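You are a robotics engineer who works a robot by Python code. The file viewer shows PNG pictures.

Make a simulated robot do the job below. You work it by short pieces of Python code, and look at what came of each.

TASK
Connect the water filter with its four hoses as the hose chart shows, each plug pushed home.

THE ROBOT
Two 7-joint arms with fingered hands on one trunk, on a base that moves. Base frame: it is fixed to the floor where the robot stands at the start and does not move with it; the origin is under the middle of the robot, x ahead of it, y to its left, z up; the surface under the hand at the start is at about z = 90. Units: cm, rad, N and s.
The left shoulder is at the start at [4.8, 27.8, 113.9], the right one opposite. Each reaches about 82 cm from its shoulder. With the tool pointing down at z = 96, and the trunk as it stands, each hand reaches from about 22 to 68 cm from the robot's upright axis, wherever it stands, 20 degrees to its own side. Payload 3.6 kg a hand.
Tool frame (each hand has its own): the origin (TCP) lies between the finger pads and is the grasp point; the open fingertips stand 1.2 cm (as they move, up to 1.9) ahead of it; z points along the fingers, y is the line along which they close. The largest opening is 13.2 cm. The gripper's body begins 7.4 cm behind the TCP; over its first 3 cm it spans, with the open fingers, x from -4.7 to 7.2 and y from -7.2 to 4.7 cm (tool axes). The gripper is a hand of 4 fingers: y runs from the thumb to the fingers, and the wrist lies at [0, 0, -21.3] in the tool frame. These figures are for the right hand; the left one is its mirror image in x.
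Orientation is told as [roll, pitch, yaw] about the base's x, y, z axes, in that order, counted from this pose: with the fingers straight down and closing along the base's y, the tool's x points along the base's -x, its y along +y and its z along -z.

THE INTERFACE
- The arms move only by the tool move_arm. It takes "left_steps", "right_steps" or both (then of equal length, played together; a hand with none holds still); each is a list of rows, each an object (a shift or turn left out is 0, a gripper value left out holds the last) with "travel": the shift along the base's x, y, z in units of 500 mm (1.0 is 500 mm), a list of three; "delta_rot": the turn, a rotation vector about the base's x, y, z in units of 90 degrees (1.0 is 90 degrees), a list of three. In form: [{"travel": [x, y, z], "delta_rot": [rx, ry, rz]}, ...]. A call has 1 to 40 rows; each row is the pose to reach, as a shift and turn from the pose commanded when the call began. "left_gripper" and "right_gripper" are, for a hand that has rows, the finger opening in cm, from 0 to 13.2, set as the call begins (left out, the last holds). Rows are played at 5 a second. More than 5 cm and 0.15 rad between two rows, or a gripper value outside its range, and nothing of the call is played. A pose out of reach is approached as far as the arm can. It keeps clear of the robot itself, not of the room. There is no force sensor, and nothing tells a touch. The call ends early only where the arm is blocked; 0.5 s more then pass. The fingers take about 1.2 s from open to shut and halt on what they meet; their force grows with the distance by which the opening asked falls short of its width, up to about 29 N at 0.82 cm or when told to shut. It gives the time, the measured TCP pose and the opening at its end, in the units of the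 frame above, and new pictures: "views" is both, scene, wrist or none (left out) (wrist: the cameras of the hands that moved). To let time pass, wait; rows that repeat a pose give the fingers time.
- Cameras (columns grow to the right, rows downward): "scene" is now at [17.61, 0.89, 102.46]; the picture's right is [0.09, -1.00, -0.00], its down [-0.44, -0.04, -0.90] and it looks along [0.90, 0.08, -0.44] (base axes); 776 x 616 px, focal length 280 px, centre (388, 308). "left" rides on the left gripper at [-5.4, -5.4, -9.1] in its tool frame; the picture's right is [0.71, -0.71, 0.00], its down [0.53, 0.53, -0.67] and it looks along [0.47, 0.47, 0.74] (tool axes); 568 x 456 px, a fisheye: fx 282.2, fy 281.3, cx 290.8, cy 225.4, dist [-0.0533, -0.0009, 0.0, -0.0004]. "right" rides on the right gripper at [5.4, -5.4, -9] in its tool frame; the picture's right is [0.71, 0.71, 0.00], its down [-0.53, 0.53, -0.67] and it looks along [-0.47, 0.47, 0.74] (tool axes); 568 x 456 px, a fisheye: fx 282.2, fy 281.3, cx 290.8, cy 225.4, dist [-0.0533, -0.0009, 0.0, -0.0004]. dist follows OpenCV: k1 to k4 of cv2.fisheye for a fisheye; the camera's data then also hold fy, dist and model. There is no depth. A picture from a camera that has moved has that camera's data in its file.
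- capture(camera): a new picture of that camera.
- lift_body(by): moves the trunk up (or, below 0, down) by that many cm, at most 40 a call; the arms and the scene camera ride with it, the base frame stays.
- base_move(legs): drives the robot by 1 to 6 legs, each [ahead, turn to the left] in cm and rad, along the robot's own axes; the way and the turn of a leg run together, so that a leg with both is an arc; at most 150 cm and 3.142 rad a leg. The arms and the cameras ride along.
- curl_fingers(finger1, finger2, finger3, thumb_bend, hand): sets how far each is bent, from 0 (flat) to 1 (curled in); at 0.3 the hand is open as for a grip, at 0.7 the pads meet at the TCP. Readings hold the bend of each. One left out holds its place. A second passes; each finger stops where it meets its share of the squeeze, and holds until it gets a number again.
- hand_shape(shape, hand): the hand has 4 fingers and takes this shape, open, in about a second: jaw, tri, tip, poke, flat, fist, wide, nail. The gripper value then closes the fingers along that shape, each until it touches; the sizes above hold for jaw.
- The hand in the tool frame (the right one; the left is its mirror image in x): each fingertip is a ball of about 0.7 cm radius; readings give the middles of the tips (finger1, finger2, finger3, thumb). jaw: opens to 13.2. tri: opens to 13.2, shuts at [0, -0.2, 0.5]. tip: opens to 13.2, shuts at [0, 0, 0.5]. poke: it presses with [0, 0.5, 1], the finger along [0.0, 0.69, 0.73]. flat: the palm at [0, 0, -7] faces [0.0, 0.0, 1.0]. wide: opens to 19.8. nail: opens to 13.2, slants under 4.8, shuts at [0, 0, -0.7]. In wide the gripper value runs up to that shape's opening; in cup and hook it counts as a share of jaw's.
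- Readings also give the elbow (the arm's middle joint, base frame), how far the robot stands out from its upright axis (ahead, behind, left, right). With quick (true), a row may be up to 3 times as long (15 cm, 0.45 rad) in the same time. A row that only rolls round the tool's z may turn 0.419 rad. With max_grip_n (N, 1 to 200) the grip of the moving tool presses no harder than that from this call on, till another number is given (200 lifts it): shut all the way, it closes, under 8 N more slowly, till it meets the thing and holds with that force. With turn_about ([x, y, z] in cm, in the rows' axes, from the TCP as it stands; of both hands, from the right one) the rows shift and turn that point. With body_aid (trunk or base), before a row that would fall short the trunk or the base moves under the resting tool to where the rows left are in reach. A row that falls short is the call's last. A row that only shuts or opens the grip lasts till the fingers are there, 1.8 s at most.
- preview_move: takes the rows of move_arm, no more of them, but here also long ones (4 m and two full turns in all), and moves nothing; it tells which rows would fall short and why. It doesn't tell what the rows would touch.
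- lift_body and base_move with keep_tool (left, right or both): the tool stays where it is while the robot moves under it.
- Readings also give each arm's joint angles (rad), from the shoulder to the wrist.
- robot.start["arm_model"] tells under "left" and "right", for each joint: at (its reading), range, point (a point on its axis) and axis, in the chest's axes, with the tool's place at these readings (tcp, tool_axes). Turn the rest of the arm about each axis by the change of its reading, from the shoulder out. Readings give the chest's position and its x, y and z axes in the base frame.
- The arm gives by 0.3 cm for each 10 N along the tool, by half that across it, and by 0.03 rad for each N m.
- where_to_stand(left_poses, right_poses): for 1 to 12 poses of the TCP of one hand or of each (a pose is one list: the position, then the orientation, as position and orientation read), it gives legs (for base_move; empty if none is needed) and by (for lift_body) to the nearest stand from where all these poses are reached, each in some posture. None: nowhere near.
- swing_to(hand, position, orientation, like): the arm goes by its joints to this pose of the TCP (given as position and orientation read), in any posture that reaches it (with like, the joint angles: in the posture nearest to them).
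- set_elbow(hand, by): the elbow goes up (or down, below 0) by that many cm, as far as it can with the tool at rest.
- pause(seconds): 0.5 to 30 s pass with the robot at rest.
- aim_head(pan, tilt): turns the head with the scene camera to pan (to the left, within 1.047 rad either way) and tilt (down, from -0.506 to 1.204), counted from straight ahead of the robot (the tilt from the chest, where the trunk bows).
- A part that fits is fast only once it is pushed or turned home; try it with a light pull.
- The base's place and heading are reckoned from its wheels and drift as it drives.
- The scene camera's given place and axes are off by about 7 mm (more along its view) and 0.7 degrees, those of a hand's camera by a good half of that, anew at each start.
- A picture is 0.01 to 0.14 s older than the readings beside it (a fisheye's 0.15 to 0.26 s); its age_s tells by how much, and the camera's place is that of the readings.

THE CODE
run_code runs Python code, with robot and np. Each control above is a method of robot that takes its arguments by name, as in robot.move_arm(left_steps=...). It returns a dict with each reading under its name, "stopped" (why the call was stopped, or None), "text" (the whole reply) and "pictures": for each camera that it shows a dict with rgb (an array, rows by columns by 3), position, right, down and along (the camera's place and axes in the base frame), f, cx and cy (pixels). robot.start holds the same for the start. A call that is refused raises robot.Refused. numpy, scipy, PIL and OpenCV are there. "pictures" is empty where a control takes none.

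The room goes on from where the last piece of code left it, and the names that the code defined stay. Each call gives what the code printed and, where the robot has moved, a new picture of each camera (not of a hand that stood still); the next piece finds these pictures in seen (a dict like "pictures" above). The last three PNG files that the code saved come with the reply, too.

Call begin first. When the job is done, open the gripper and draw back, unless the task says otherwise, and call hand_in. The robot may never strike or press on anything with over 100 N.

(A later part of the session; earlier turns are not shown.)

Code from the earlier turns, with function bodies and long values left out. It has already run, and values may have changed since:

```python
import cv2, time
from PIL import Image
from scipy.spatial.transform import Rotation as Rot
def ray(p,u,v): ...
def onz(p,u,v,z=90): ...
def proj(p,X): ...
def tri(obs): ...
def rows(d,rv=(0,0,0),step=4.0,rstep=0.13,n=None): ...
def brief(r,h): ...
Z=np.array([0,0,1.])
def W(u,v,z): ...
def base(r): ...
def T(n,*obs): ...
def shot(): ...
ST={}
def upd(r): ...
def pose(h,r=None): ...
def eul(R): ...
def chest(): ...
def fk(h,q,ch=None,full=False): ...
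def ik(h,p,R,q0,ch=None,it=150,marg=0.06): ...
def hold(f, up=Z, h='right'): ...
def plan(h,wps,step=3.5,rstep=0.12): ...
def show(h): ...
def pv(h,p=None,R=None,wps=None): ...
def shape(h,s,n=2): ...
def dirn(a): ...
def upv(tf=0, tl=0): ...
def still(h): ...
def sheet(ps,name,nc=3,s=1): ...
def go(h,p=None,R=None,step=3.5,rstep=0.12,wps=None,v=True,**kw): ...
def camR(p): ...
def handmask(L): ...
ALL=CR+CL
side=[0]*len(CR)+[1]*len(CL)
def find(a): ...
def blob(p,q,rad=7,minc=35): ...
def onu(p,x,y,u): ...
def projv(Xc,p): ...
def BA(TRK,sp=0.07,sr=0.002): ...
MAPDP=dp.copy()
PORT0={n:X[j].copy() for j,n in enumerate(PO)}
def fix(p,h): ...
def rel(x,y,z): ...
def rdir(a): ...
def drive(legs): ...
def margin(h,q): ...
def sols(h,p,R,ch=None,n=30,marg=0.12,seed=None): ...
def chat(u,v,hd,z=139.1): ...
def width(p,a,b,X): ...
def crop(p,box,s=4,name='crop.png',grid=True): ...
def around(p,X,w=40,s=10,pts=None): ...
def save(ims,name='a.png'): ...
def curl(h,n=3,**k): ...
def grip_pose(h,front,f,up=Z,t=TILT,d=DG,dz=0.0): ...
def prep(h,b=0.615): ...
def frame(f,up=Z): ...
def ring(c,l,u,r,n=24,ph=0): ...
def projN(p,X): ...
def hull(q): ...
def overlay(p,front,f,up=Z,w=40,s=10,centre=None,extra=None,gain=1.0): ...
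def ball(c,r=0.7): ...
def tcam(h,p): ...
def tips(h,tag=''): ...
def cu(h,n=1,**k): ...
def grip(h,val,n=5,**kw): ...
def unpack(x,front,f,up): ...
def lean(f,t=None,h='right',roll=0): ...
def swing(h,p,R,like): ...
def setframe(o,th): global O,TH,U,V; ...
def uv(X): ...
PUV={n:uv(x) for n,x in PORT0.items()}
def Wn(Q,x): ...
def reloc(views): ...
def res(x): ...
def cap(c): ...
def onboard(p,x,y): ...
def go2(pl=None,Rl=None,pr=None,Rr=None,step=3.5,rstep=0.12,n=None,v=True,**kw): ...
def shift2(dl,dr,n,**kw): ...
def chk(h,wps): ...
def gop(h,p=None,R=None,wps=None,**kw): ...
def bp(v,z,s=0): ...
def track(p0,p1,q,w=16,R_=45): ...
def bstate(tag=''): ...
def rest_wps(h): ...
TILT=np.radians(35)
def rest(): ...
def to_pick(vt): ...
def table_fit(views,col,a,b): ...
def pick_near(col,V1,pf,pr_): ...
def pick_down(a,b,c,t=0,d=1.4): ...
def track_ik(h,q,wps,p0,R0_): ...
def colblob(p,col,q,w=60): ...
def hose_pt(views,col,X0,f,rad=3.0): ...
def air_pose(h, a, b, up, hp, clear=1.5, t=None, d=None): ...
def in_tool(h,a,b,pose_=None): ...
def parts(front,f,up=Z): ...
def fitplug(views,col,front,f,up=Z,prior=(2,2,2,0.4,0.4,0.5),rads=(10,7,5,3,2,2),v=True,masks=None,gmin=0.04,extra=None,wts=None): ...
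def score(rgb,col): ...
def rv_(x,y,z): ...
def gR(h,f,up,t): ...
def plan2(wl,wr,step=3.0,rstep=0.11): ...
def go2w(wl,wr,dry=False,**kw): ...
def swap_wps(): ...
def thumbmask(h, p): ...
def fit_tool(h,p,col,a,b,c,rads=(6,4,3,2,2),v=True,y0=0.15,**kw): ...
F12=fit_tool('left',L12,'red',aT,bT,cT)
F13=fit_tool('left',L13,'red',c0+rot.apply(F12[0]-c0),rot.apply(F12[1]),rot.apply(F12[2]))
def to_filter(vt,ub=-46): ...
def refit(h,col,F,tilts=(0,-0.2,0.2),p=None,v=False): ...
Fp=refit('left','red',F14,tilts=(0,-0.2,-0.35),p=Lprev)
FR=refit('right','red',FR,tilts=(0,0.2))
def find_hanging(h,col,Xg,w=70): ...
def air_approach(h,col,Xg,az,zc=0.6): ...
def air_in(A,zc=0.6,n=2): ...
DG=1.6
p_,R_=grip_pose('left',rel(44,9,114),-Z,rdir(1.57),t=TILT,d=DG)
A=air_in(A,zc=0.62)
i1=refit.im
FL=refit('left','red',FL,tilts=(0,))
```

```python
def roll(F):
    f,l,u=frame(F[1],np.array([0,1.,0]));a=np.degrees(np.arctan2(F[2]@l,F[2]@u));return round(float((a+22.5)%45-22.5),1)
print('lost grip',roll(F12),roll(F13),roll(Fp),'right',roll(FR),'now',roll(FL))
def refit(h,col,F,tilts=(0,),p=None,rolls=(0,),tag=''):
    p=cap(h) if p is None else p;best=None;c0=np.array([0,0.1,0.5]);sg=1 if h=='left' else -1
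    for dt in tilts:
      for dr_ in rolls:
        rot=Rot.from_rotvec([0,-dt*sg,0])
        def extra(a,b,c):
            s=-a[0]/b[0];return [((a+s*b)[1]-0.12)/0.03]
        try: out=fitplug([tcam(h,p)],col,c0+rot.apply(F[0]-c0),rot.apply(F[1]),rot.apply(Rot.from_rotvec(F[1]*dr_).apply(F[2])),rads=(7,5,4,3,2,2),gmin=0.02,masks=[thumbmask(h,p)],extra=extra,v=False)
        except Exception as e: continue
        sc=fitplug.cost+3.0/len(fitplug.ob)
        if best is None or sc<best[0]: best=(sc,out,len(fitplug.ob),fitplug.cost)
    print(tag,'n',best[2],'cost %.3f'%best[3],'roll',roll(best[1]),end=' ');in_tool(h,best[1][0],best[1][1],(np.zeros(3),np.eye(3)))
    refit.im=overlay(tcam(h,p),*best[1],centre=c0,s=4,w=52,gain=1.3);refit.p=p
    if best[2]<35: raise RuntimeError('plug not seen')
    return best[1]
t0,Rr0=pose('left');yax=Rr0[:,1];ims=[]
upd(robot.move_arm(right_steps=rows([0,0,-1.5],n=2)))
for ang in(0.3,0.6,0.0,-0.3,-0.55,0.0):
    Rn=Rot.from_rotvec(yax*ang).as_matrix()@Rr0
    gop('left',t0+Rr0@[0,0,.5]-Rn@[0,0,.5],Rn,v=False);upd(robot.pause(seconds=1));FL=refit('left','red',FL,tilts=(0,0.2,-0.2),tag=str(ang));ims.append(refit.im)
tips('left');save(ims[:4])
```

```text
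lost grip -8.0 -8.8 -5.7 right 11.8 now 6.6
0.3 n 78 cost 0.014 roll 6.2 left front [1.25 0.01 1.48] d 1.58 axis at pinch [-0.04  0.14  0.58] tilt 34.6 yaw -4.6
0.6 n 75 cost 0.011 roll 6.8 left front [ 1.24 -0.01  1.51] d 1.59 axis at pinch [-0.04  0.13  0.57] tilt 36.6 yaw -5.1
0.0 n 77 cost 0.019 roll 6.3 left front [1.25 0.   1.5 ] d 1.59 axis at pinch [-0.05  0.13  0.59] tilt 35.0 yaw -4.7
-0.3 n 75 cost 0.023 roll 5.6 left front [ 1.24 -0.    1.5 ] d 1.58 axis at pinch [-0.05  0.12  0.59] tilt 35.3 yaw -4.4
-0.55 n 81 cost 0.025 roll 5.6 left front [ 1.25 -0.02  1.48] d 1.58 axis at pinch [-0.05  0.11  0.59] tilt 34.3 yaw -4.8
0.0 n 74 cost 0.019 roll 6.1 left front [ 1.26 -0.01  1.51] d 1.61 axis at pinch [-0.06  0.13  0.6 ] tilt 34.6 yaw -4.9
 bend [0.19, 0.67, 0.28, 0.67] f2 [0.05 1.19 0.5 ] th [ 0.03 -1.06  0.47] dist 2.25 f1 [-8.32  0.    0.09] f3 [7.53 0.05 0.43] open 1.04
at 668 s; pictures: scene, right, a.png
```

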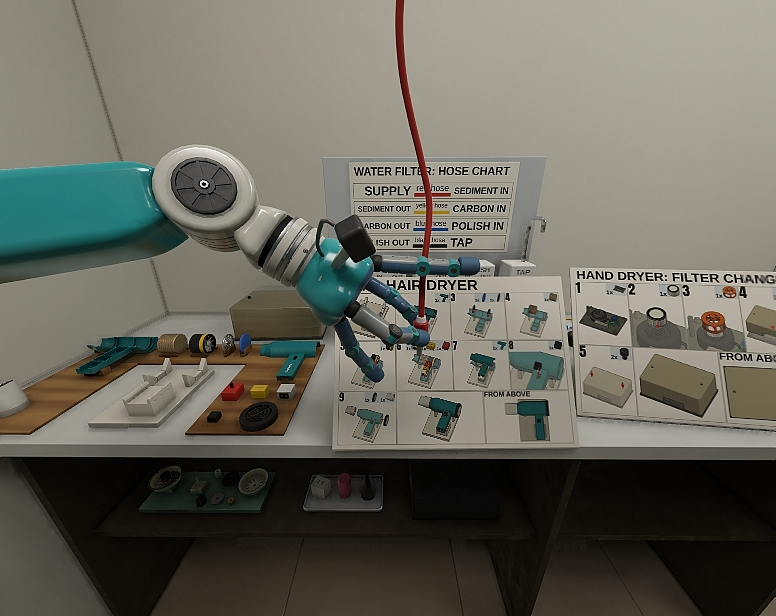

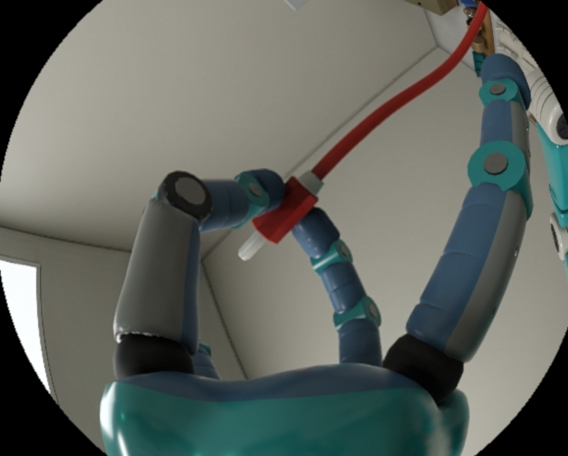

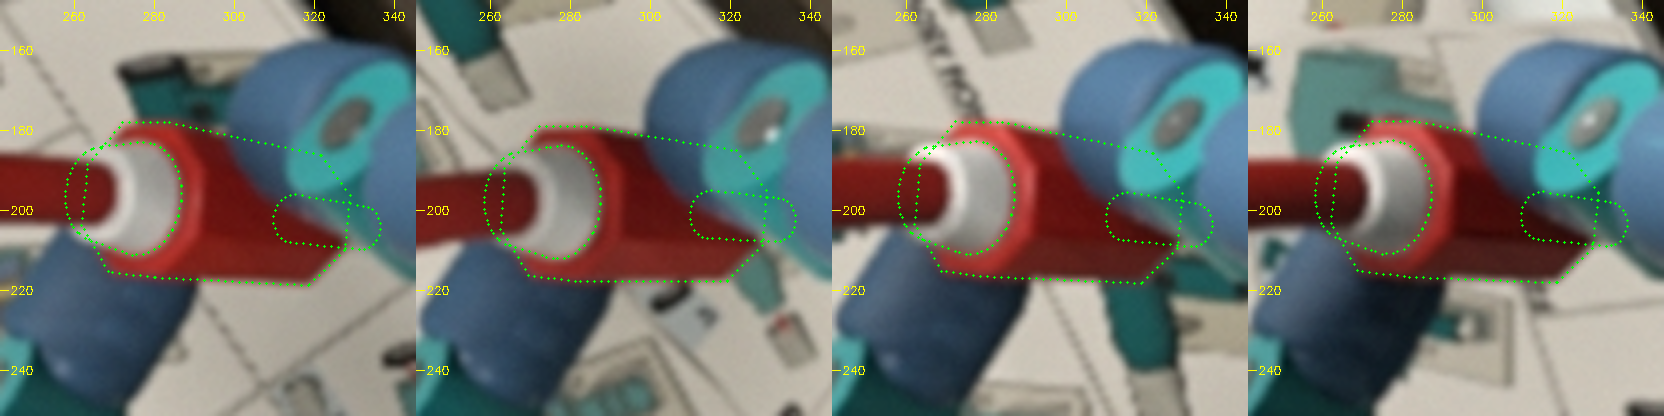

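```python
FR=refit('right','red',FR,tag='before');ims=[refit.im]
grip('right',0.5,6,max_grip_n=8);print(ST['right_shape']);FR=refit('right','red',FR,tilts=(0,0.2),tag='shape');ims.append(refit.im)
pl_,Rl_=pose('left');pr_,Rr_=pose('right')
print((pr_-pl_),np.linalg.norm(pr_-pl_))
save(ims)
```

```text
before n 71 cost 0.018 roll 11.9 right front [-1.46  0.14  0.15] d 1.50 axis at pinch [-0.02  0.11  0.58] tilt -16.8 yaw 0.8
grip 0.5 bend [0.24, 0.68, 0.25, 0.65] f2 [0.05 1.22 0.44] th [-0.01 -1.23  0.4 ] dist 2.45 f1 [7.92 0.   0.28] f3 [-7.82 -0.02  0.24] open 1.56
tip
shape n 71 cost 0.026 roll 9.8 right front [-1.52  0.11  0.26] d 1.51 axis at pinch [-0.1   0.11  0.77] tilt -19.8 yaw 0.3
[-2.21 -0.84 38.52] 38.59248761093277
at 670 s; pictures: scene, right, a.png
```

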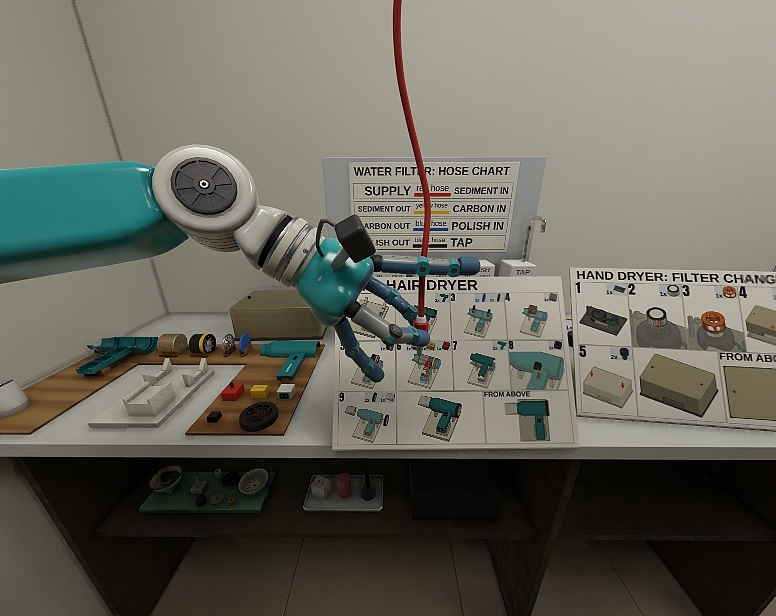

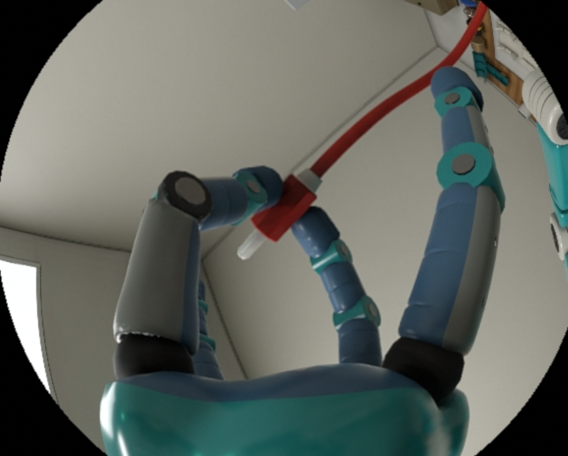

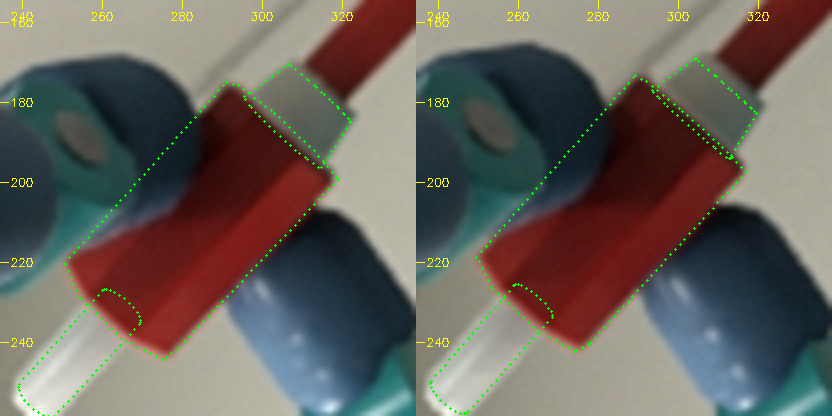

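```python
wl,wr=swap_wps()
CARL=(rel(46,16,140),gR('left',rv_(0.8,0.6,0.2),Z,TILT));CARR=(rel(46,-16,140),gR('right',rv_(0.7,-0.5,0.3),Z,0))
go2w([wl[0],CARL],[(rel(45,-10,151),gR('right',rv_(0.6,0.0,0.75),Z,0)),CARR])
upd(robot.aim_head(pan=0,tilt=0.0))
for i in range(3):
    FL=refit('left','red',FL,tilts=(0,-0.2),tag=str(ST['clock']));FR=refit('right','red',FR,tilts=(0,0.2))
    if i<2:
        for k in range(2): shift2([0,0,2],[0,0,2],8);shift2([0,0,-2],[0,0,-2],8)
tips('left');tips('right')
```

```text
left uvz [ -8.32 125.78 140.03] rpy [-0.01  0.81 -2.51] q [ 2.12  0.79 -1.56  1.94  1.47 -1.78  0.54] elb [-25.97 145.02 159.84] stop None
right uvz [ -8.83  93.61 139.69] rpy [-0.   -0.33 -0.63] q [ 2.    0.91 -1.41  1.74  1.78 -1.71  0.27] elb [-25.88  71.31 157.19] stop None
675.8 n 84 cost 0.015 roll 5.5 left front [1.42 0.06 1.13] d 1.54 axis at pinch [-0.04  0.11  0.63] tilt 18.7 yaw -2.0
 n 26 cost 0.124 roll -15.9 right front [-1.13 -0.13  0.7 ] d 1.14 axis at pinch [ 0.01 -0.04  0.69] tilt 1.0 yaw -4.5
Traceback (most recent call last):
  File "code84", line 7, in <module>
    FL=refit('left','red',FL,tilts=(0,-0.2),tag=str(ST['clock']));FR=refit('right','red',FR,tilts=(0,0.2))
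                                                                     ~~~~~^^^^^^^^^^^^^^^^^^^^^^^^^^^^^^^^
  File "code82", line 18, in refit
    if best[2]<35: raise RuntimeError('plug not seen')
                   ^^^^^^^^^^^^^^^^^^^^^^^^^^^^^^^^^^^
RuntimeError: plug not seen
at 677 s; pictures: scene, right, left
```

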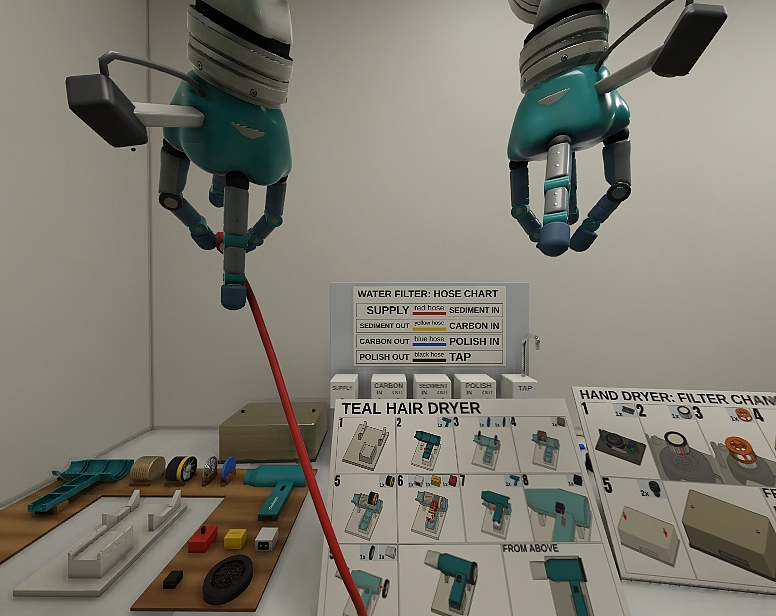

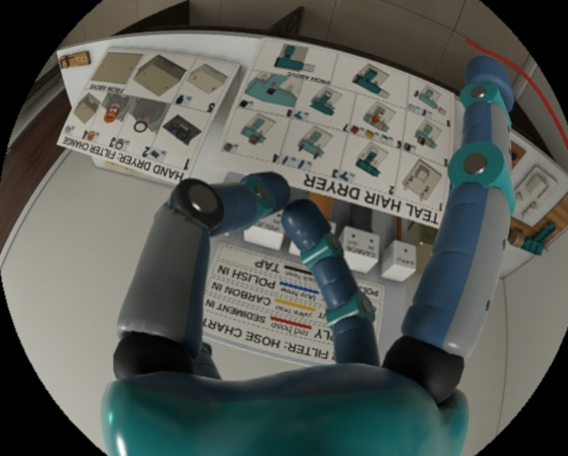

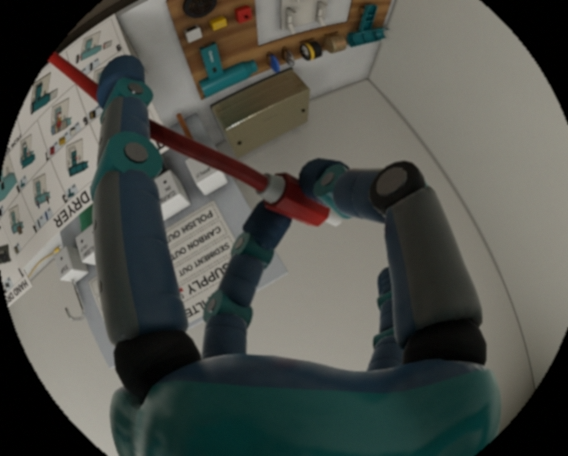

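```python
pL,RL=rel(52,3,158),gR('left',rv_(0.0,0,1),rv_(-0.85,0.5,0),np.radians(45))
pR,RR_=grip_pose('right',rel(46,-14,114),-Z,rdir(-1.57),t=np.radians(42),d=DG)
go2w([(rel(49,10,150),gR('left',rv_(0.6,0.0,0.8),Z,TILT)),(pL,RL)],[(rel(46,-22,128),gR('right',rv_(1,0,-0.3),Z,0.3)),(pR,RR_)],step=3.0,rstep=0.13)
grip('right',5,5);upd(robot.aim_head(pan=0,tilt=0.3))
FL=refit('left','red',FL,tilts=(0,0.2,-0.2),tag=str(ST['clock']));save([refit.im]);tips('left')
```

```text
left uvz [ -2.85 112.59 158.13] rpy [ 3.14  0.78 -0.55] q [ 2.04  0.76 -1.9   1.94 -0.61 -1.51  0.9 ] elb [-24.1  144.73 156.72] stop None
right uvz [ -8.83  95.27 116.03] rpy [-0.01  0.84 -1.58] q [ 1.21  1.12 -1.4   1.76  2.28 -0.74  0.45] elb [-28.49  60.04 138.66] stop None
grip 5.0 bend [0.06, 0.55, 0.05, 0.55] f2 [0.04 3.23 0.48] th [-0.07 -3.08  0.5 ] dist 6.31 f1 [ 9.66 -0.01 -0.9 ] f3 [-9.55 -0.04 -0.89] open 5.02
688.9 n 88 cost 0.026 roll 2.9 left front [1.41 0.1  1.21] d 1.57 axis at pinch [-0.05  0.14  0.65] tilt 20.8 yaw -1.5
 bend [0.18, 0.67, 0.28, 0.67] f2 [0.05 1.19 0.5 ] th [ 0.03 -1.06  0.47] dist 2.25 f1 [-8.32  0.    0.09] f3 [7.53 0.05 0.43] open 1.05
at 689 s; pictures: scene, right, left, a.png
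```

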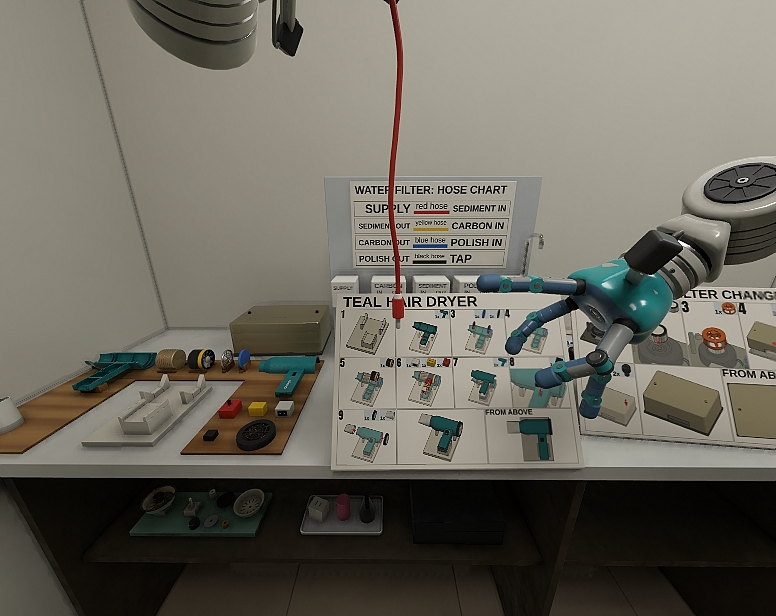

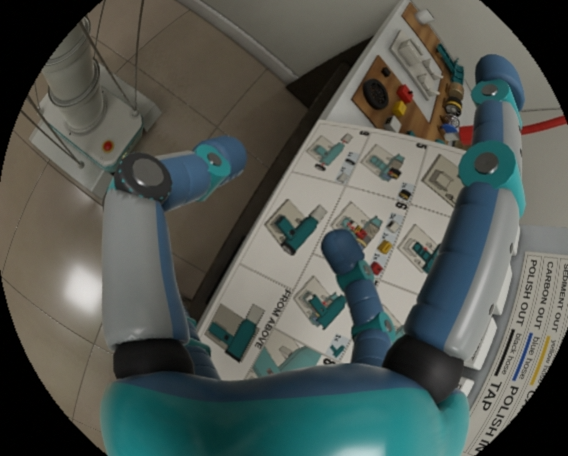

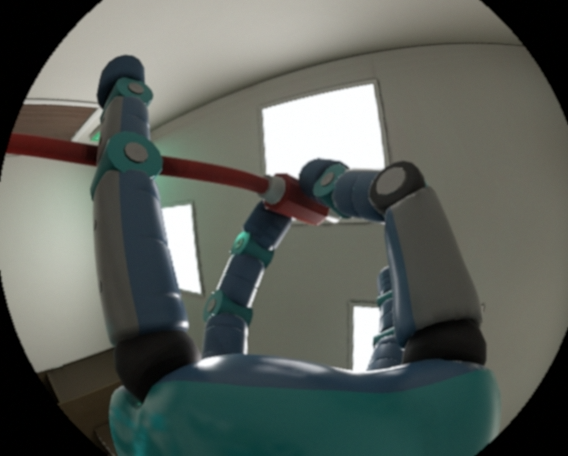

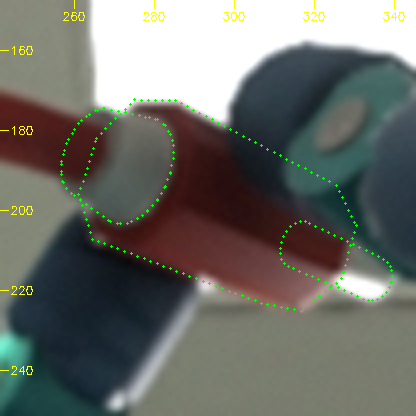

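```python
RES=0.04;V0,V1_,Z0,Z1=72.0,126.0,107.6,114.9
gv,gz=np.meshgrid(np.arange(V1_,V0,-RES),np.arange(Z1,Z0,-RES))
def rect(p,Wf,sl=None):
    vv,zz=(gv,gz) if sl is None else (gv[sl],gz[sl])
    X=Wf(34.0,vv.reshape(-1,1),zz.reshape(-1,1));q=projN(p,X).astype(np.float32)
    g=cv2.cvtColor(p['rgb'],cv2.COLOR_RGB2GRAY).astype(np.float32)
    return cv2.remap(g,q[:,0].reshape(vv.shape),q[:,1].reshape(vv.shape),cv2.INTER_CUBIC,borderValue=0),q.reshape(*vv.shape,2),X
# frame of the calibration stand
Pm=np.array(list(PORT0.values()));dv=PORT0['sup']-PORT0['tap'];th0=np.arctan2(-dv[0],dv[1]);U0=np.array([np.cos(th0),np.sin(th0),0]);Vv0=np.array([-np.sin(th0),np.cos(th0),0])
O0=Pm.mean(0)*[1,1,0]-34*U0-np.mean([q[1] for q in PUV.values()])*Vv0
W0=lambda u,v,z:O0+u*U0+v*Vv0+z*Z
def handfree(h):
    m=np.ones((456,568),np.uint8)
    polys={'right':[[(100,70),(170,70),(165,200),(200,345),(230,380),(95,456),(78,200)],[(405,68),(470,68),(500,200),(470,456),(380,380),(395,320)],[(175,262),(218,262),(232,385),(175,385)],[(358,262),(403,262),(403,385),(352,385)],[(90,362),(480,355),(480,456),(90,456)]],
           'left':[[(110,58),(175,58),(165,200),(205,350),(105,456),(78,200)],[(415,58),(480,58),(512,200),(500,456),(398,380),(420,250)],[(178,258),(222,258),(230,370),(178,370)],[(368,258),(412,258),(412,380),(360,380)],[(100,348),(505,348),(505,456),(100,456)]]}
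    for q in polys[h]: cv2.fillPoly(m,[np.array(q,np.int32)],0)
    yy,xx=np.mgrid[:456,:568];m[np.hypot(xx-290,yy-225)>275]=0;return m
acc=np.zeros(gv.shape);wsum=np.zeros(gv.shape)
for i,(p,sd) in enumerate(zip(ALL,side)):
    h='left' if sd else 'right';q_=fix(p,h);Rm=camR(q_)@Rot.from_rotvec(MAPDP[i,3:]).as_matrix();q_['right'],q_['down'],q_['along']=Rm.T;q_['position']=q_['position']+MAPDP[i,:3]
    im,q,X=rect(q_,W0);m=cv2.remap(handfree(h).astype(np.float32),q[...,0],q[...,1],cv2.INTER_LINEAR,borderValue=0)>0.99
    d=X-q_['position'];dist=np.linalg.norm(d,axis=1);cs=(d@U0)/dist;w=(np.clip(cs,0,1)/dist*30).reshape(gv.shape)**4*cv2.GaussianBlur(cv2.erode(m.astype(np.float32),np.ones((15,15))),(0,0),3)*m
    # leave out what the board hides
    cu_=(q_['position']-O0)@U0;cz=q_['position'][2]
    if cu_<22:
        zat=cz+(gz-cz)*(22.3-cu_)/(34-cu_);w=w*(zat>117.3)
    band=(gz>108.5)&(gz<113.8)&(w>0.2*w.max()) if w.max()>0 else None
    if band is None or band.sum()<500: continue
    bg=cv2.GaussianBlur(cv2.morphologyEx(im,cv2.MORPH_CLOSE,np.ones((31,31),np.uint8)),(0,0),8)
    acc+=w*im/np.maximum(bg,20);wsum+=w
TEX=(acc/np.maximum(wsum,1e-9)).astype(np.float32)
im=np.clip(TEX*220,0,255).astype(np.uint8);Image.fromarray(im).save('a.png');print(TEX.shape)
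```

```text
(183, 1350)
at 689 s; pictures: a.png
```

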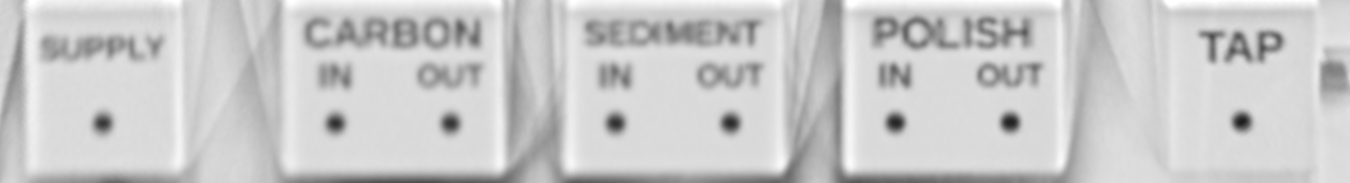

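```python
import inspect
for c in ('scene','left','right'):
    Image.fromarray(cap(c)['rgb']).save(c+'_now.png')
```

```text
at 690 s; pictures: scene_now.png, left_now.png, right_now.png
```

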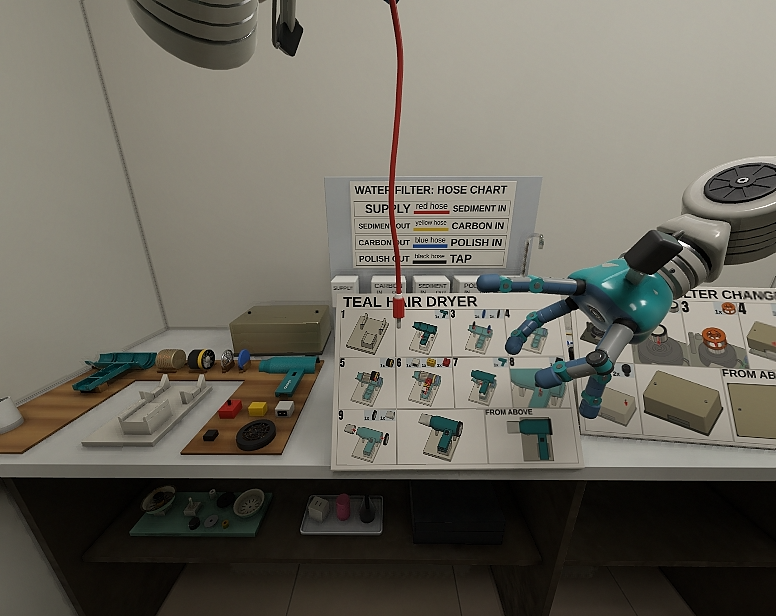

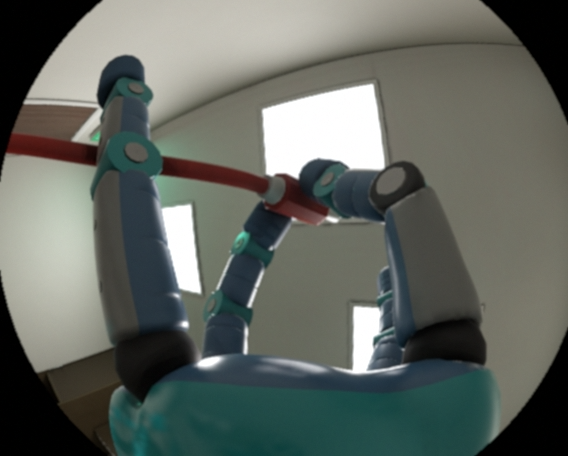

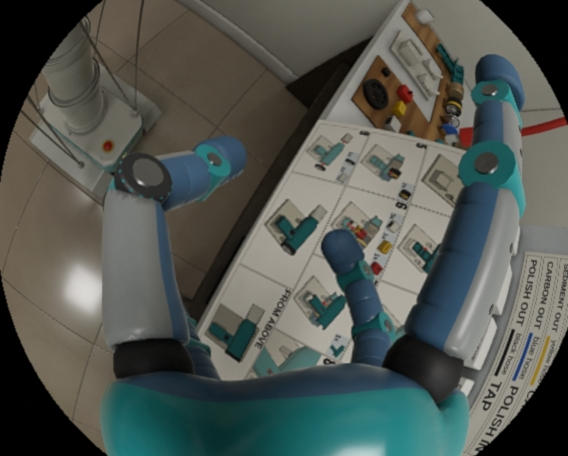

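```python
upd(robot.set_elbow(hand='right',by=-12));show('right')
p,R=pose('right')
gop('right',rel(47,-14,120.5),R)
upd(robot.pause(seconds=0.6))
s_,l_,X_=find_hanging('right','red',rel(50,-1,117))
print(X_-rel(0,0,0), [(X_-rel(0,0,0))@rdir(0),(X_-rel(0,0,0))@rdir(1.5708)])
save([around(s_,X_,50,4),around(l_,X_,50,4)])
FL=refit('left','red',FL)
```

```text
right uvz [ -8.92  95.31 116.1 ] rpy [-0.01  0.84 -1.58] q [ 0.74  0.89 -0.67  1.74  1.77 -1.17  0.7 ] elb [-31.26  61.66 125.94] stop None
right uvz [ -7.58  95.79 120.35] rpy [-0.01  0.84 -1.58] q [ 0.83  0.89 -0.64  1.72  1.81 -1.23  0.76] elb [-29.78  61.91 128.29] stop None
[ 52.01 -18.66 118.5 ] [np.float64(55.23997142596947), np.float64(-1.1872301843992392)]
 n 88 cost 0.026 roll 2.9 left front [1.42 0.1  1.24] d 1.58 axis at pinch [-0.06  0.15  0.66] tilt 21.1 yaw -1.6
at 693 s; pictures: scene, right, a.png
```

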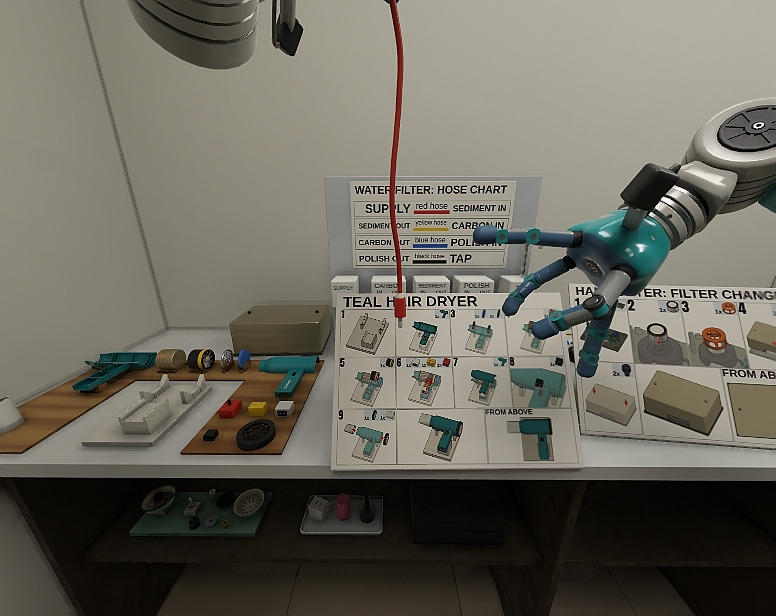

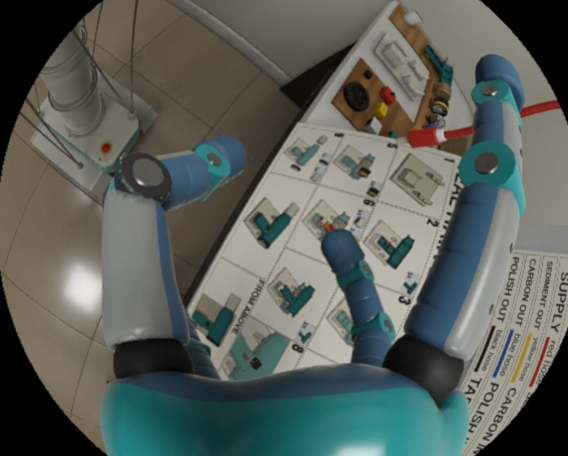

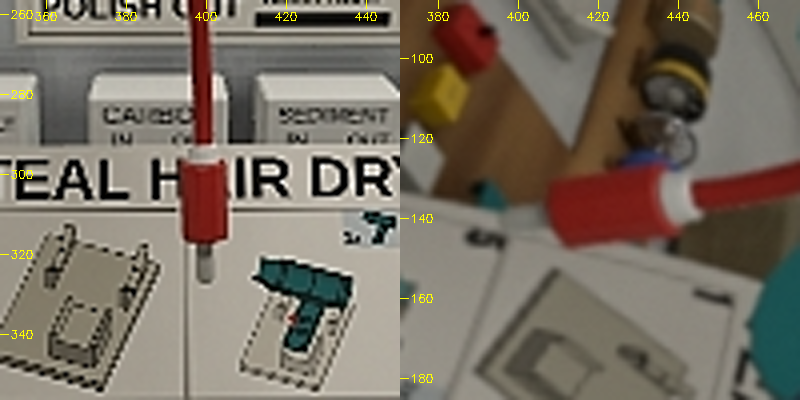

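```python
TILT=np.radians(42)
A=air_approach('right','red',X_,-1.57)
print(uv(A['a']),A['b'])
```

```text
fit n [31 55] med 0.11 collar -0.11 dx [ 0.16 -0.01  0.28 -0.02 -0.04 -0.05]
hose offset -1.02 at 8.9, yaw 0.260
right uvz [  0.49 101.52 119.57] rpy [ 0.31  0.79 -1.35] q [ 0.98  0.68 -0.73  1.46  1.62 -1.13  0.62] elb [-24.95  68.51 128.37] stop None
grip 3.2 bend [0.06, 0.6, 0.09, 0.6] f2 [0.09 2.19 0.51] th [-0.01 -2.3   0.44] dist 4.49 f1 [ 9.57 -0.1  -0.78] f3 [-9.17  0.09 -0.63] open 3.18
fit n [31 92] med 0.14 collar -0.17 dx [ 0.04 -0.01 -0.08  0.    0.01 -0.01]
[  0.73 108.41 117.41] [-0.04 -0.01 -1.  ]
at 697 s; pictures: scene, right, a.png
```

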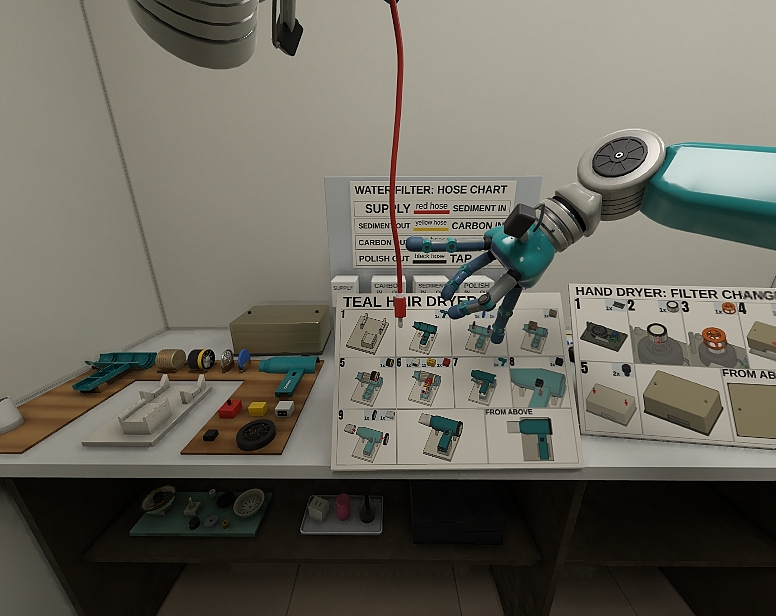

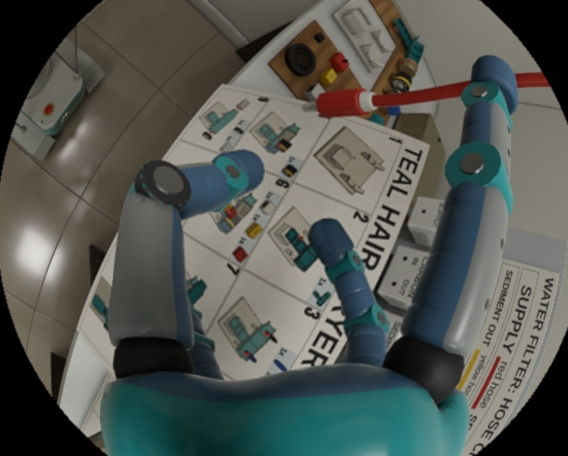

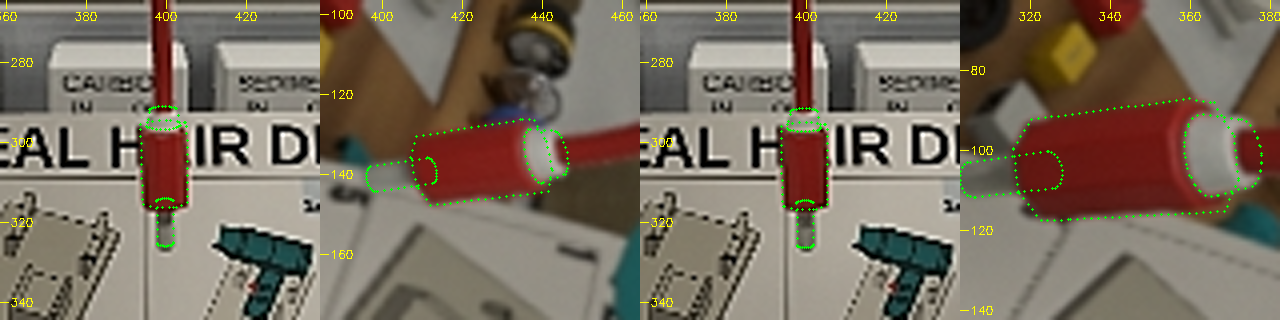

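```python
A=air_in(A,zc=0.55)
tips('right')
```

```text
hose offset -0.95 at 8.9, yaw 0.260
right uvz [  0.61 106.8  119.56] rpy [ 0.32  0.8  -1.34] q [ 1.03  0.57 -0.77  1.42  1.55 -1.08  0.69] elb [-23.27  71.88 128.11] stop None
fit n [113  28] med 0.14 collar -0.08 dx [ 0.1   0.1  -0.16 -0.01 -0.01 -0.13]
right front [-1.05 -0.2   1.87] d 1.69 axis at pinch [0.18 0.25 0.81] tilt 41.1 yaw -15.5
err [0.08 0.13 0.33]
fit n [115  28] med 0.16 collar -0.08 dx [-0.05  0.06  0.1   0.    0.    0.02]
right front [-1.13 -0.51  1.35] d 1.50 axis at pinch [-0.05 -0.11  0.4 ] tilt 41.3 yaw -15.6
err [-0.01 -0.18 -0.2 ]
fit n [113  30] med 0.14 collar -0.07 dx [-0.1  -0.09 -0.08 -0.   -0.    0.01]
right front [-1.19 -0.33  1.6 ] d 1.65 axis at pinch [0.01 0.11 0.55] tilt 41.2 yaw -15.5
err [-0.06 -0.    0.05]
 bend [0.06, 0.6, 0.1, 0.6] f2 [0.09 2.19 0.51] th [-0.01 -2.3   0.44] dist 4.49 f1 [ 9.57 -0.1  -0.78] f3 [-9.09 -0.01 -0.51] open 3.2
at 704 s; pictures: scene, right, b.png
```

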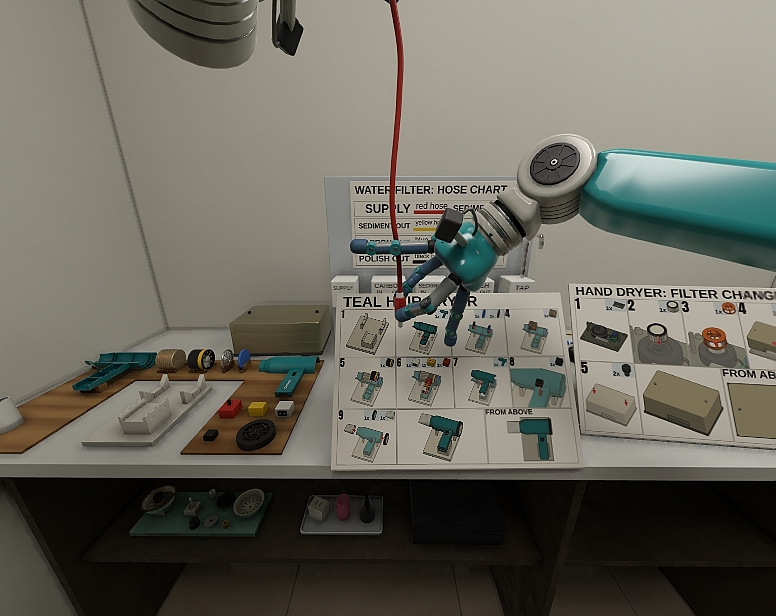

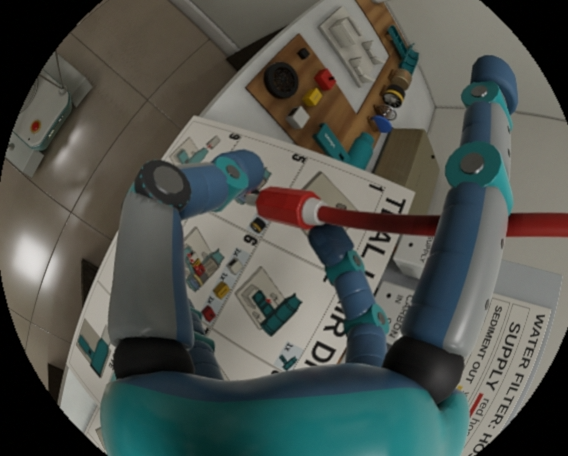

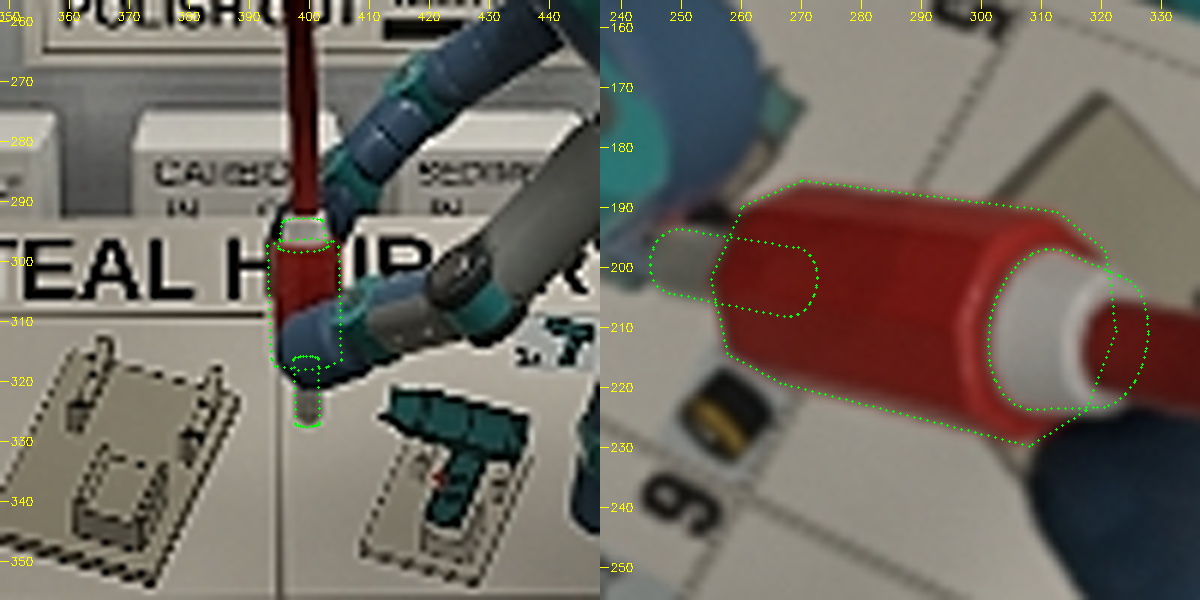

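```python
grip('right',0.5,10,max_grip_n=5)
grip('right',0.5,4,max_grip_n=14)
upd(robot.pause(seconds=0.5))
FR=A['F']
b0=FR[1].copy();b0[1]*=0.3;b0/=np.linalg.norm(b0)
FR=refit('right','red',(np.array([0,0.1,0.55])+1.65*b0,b0,FR[2]),tilts=(0,-0.15,0.15),rolls=(0,0.3))
ir=refit.im
FL=refit('left','red',FL)
save([ir,refit.im])
```

```text
grip 0.5 bend [0.23, 0.66, 0.24, 0.66] f2 [0.05 1.31 0.45] th [-0.02 -1.33  0.53] dist 2.64 f1 [ 8.01 -0.02  0.25] f3 [-7.92 -0.02  0.19] open 1.21
grip 0.5 bend [0.27, 0.67, 0.27, 0.66] f2 [0.   1.2  0.47] th [ 0.02 -1.26  0.5 ] dist 2.46 f1 [ 7.62 -0.04  0.34] f3 [-7.57  0.01  0.38] open 1.17
 n 73 cost 0.031 roll 5.1 right front [-1.14 -0.07  1.59] d 1.58 axis at pinch [0.04 0.14 0.57] tilt 40.8 yaw -8.0
 n 86 cost 0.026 roll 3.3 left front [1.39 0.09 1.23] d 1.56 axis at pinch [-0.06  0.13  0.65] tilt 21.8 yaw -1.4
at 711 s; pictures: scene, right, a.png
```

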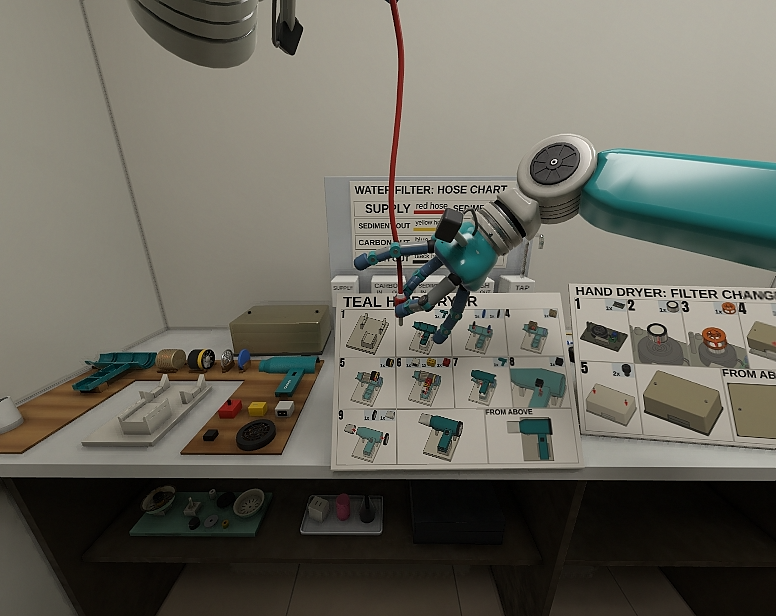

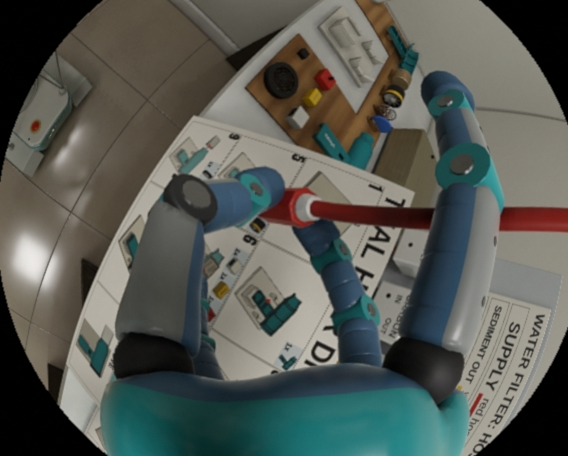

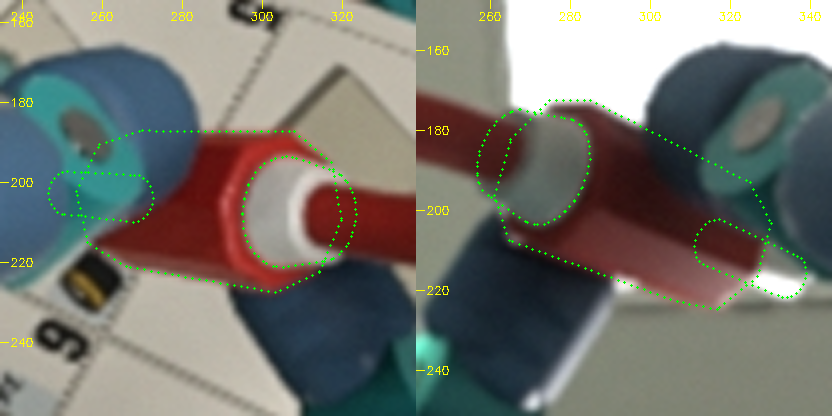

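```python
def pinch(h): p,R=pose(h);return p+R@[0,0.1,0.55]
def tiltof(F): return np.degrees(np.arctan2(F[1][2],abs(F[1][0])))
print('span',np.linalg.norm(pinch('left')-pinch('right')))
for i in range(4):
    upd(robot.move_arm(right_steps=rows([0,0,-0.25],n=1)))
    upd(robot.pause(seconds=0.5))
    print('span %.2f'%np.linalg.norm(pinch('left')-pinch('right')))
    FL=refit('left','red',FL,tilts=(0,0.12));il=refit.im
    FR=refit('right','red',FR);ir=refit.im
    if tiltof(FL)>33: break
save([ir,il]);tips('left');tips('right')
```

```text
span 39.80659274398411
span 39.94
 n 87 cost 0.035 roll 3.4 left front [1.4  0.11 1.28] d 1.59 axis at pinch [-0.06  0.15  0.67] tilt 22.5 yaw -1.5
 n 75 cost 0.028 roll 6.1 right front [-1.17  0.08  1.64] d 1.62 axis at pinch [0.06 0.18 0.58] tilt 40.6 yaw -3.7
span 40.19
 n 87 cost 0.042 roll 5.1 left front [1.39 0.14 1.37] d 1.62 axis at pinch [-0.08  0.19  0.7 ] tilt 24.5 yaw -1.6
 n 75 cost 0.031 roll 4.6 right front [-1.16  0.05  1.61] d 1.60 axis at pinch [0.05 0.17 0.58] tilt 40.4 yaw -4.2
span 40.48
 n 88 cost 0.039 roll 4.6 left front [1.28 0.1  1.32] d 1.51 axis at pinch [-0.06  0.13  0.63] tilt 27.4 yaw -1.4
 n 75 cost 0.029 roll 5.0 right front [-1.17  0.06  1.61] d 1.60 axis at pinch [0.05 0.18 0.58] tilt 40.2 yaw -4.3
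span 40.64
 n 87 cost 0.040 roll 4.5 left front [1.26 0.09 1.32] d 1.50 axis at pinch [-0.06  0.13  0.62] tilt 27.8 yaw -1.6
 n 76 cost 0.031 roll 4.5 right front [-1.16  0.05  1.6 ] d 1.59 axis at pinch [0.05 0.18 0.59] tilt 40.0 yaw -4.5
 bend [0.18, 0.67, 0.28, 0.67] f2 [0.05 1.19 0.5 ] th [ 0.03 -1.06  0.47] dist 2.25 f1 [-8.32  0.    0.09] f3 [7.53 0.05 0.43] open 1.05
 bend [0.27, 0.67, 0.27, 0.66] f2 [0.   1.2  0.47] th [-0.01 -1.11  0.48] dist 2.31 f1 [ 7.62 -0.04  0.34] f3 [-7.57  0.01  0.38] open 1.16
at 722 s; pictures: scene, right, a.png
```

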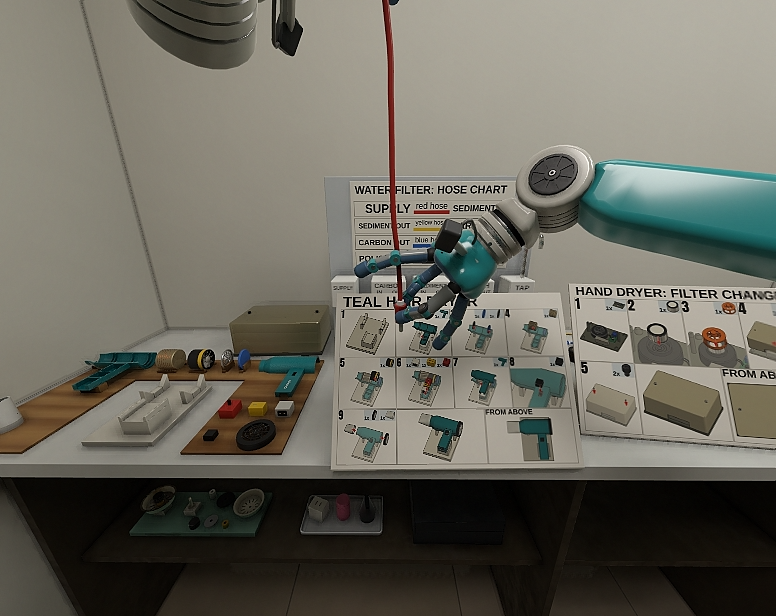

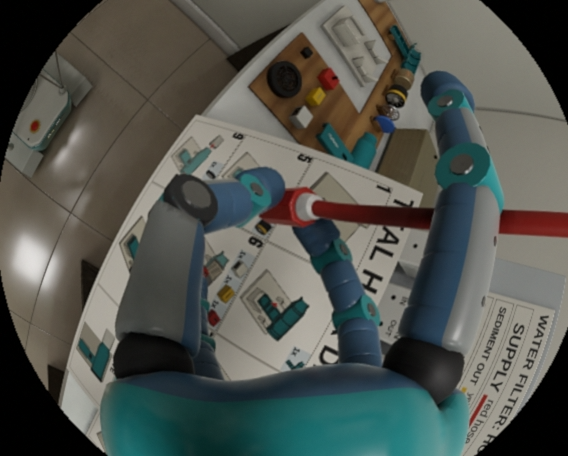

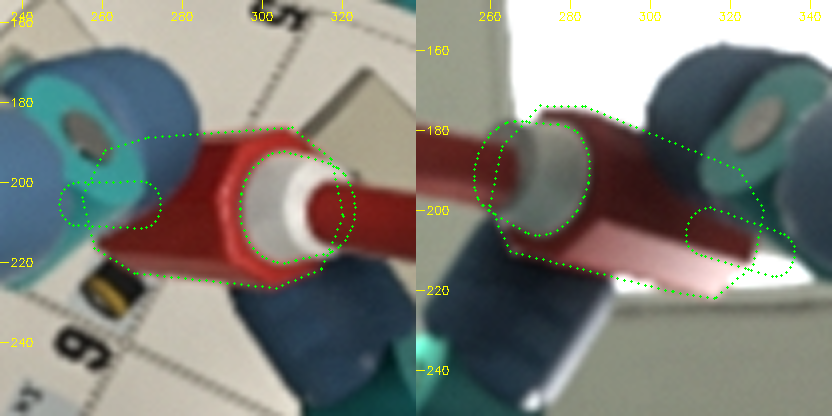

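```python
def orbit(h,c,rv,n=3):
    p,R=pose(h);Q=Rot.from_rotvec(rv).as_matrix()
    wps=[]
    for k in range(1,n+1):
        Q=Rot.from_rotvec(np.array(rv)*k/n).as_matrix();wps.append((c+Q@(p-c),Q@R))
    return gop(h,wps=wps,v=False)
for i in range(3):
    orbit('right',pinch('left'),rdir(np.pi/2)*0.11)
    upd(robot.pause(seconds=0.5))
    print('span %.2f'%np.linalg.norm(pinch('left')-pinch('right')))
    FL=refit('left','red',FL,tilts=(0,0.12));il=refit.im
    FR=refit('right','red',FR);ir=refit.im
    if tiltof(FL)>35: break
save([ir,il]);show('right');show('left')
```

```text
span 40.70
 n 85 cost 0.055 roll 5.9 left front [1.26 0.11 1.4 ] d 1.53 axis at pinch [-0.07  0.16  0.63] tilt 30.0 yaw -1.9
 n 77 cost 0.025 roll 4.9 right front [-1.15  0.02  1.56] d 1.55 axis at pinch [0.04 0.15 0.57] tilt 39.9 yaw -4.7
span 40.64
 n 78 cost 0.052 roll 2.6 left front [1.19 0.04 1.46] d 1.52 axis at pinch [-0.07  0.12  0.61] tilt 33.9 yaw -3.1
 n 74 cost 0.028 roll 4.4 right front [-1.15 -0.    1.56] d 1.55 axis at pinch [0.04 0.14 0.57] tilt 39.8 yaw -5.2
span 40.63
 n 69 cost 0.047 roll 3.9 left front [1.08 0.05 1.51] d 1.47 axis at pinch [-0.05  0.12  0.57] tilt 39.7 yaw -2.4
 n 76 cost 0.024 roll 4.9 right front [-1.15  0.01  1.56] d 1.55 axis at pinch [0.04 0.14 0.57] tilt 39.7 yaw -4.8
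right uvz [-12.63 108.13 119.57] rpy [-0.16  0.81 -1.68] q [ 0.93  0.66 -0.79  1.82  1.61 -1.17  1.14] elb [-25.81  68.62 126.4 ] stop None
left uvz [ -2.79 112.68 157.97] rpy [ 3.14  0.78 -0.54] q [ 2.04  0.76 -1.9   1.94 -0.61 -1.51  0.9 ] elb [-24.06 144.28 156.5 ] stop None
at 727 s; pictures: scene, right, a.png
```

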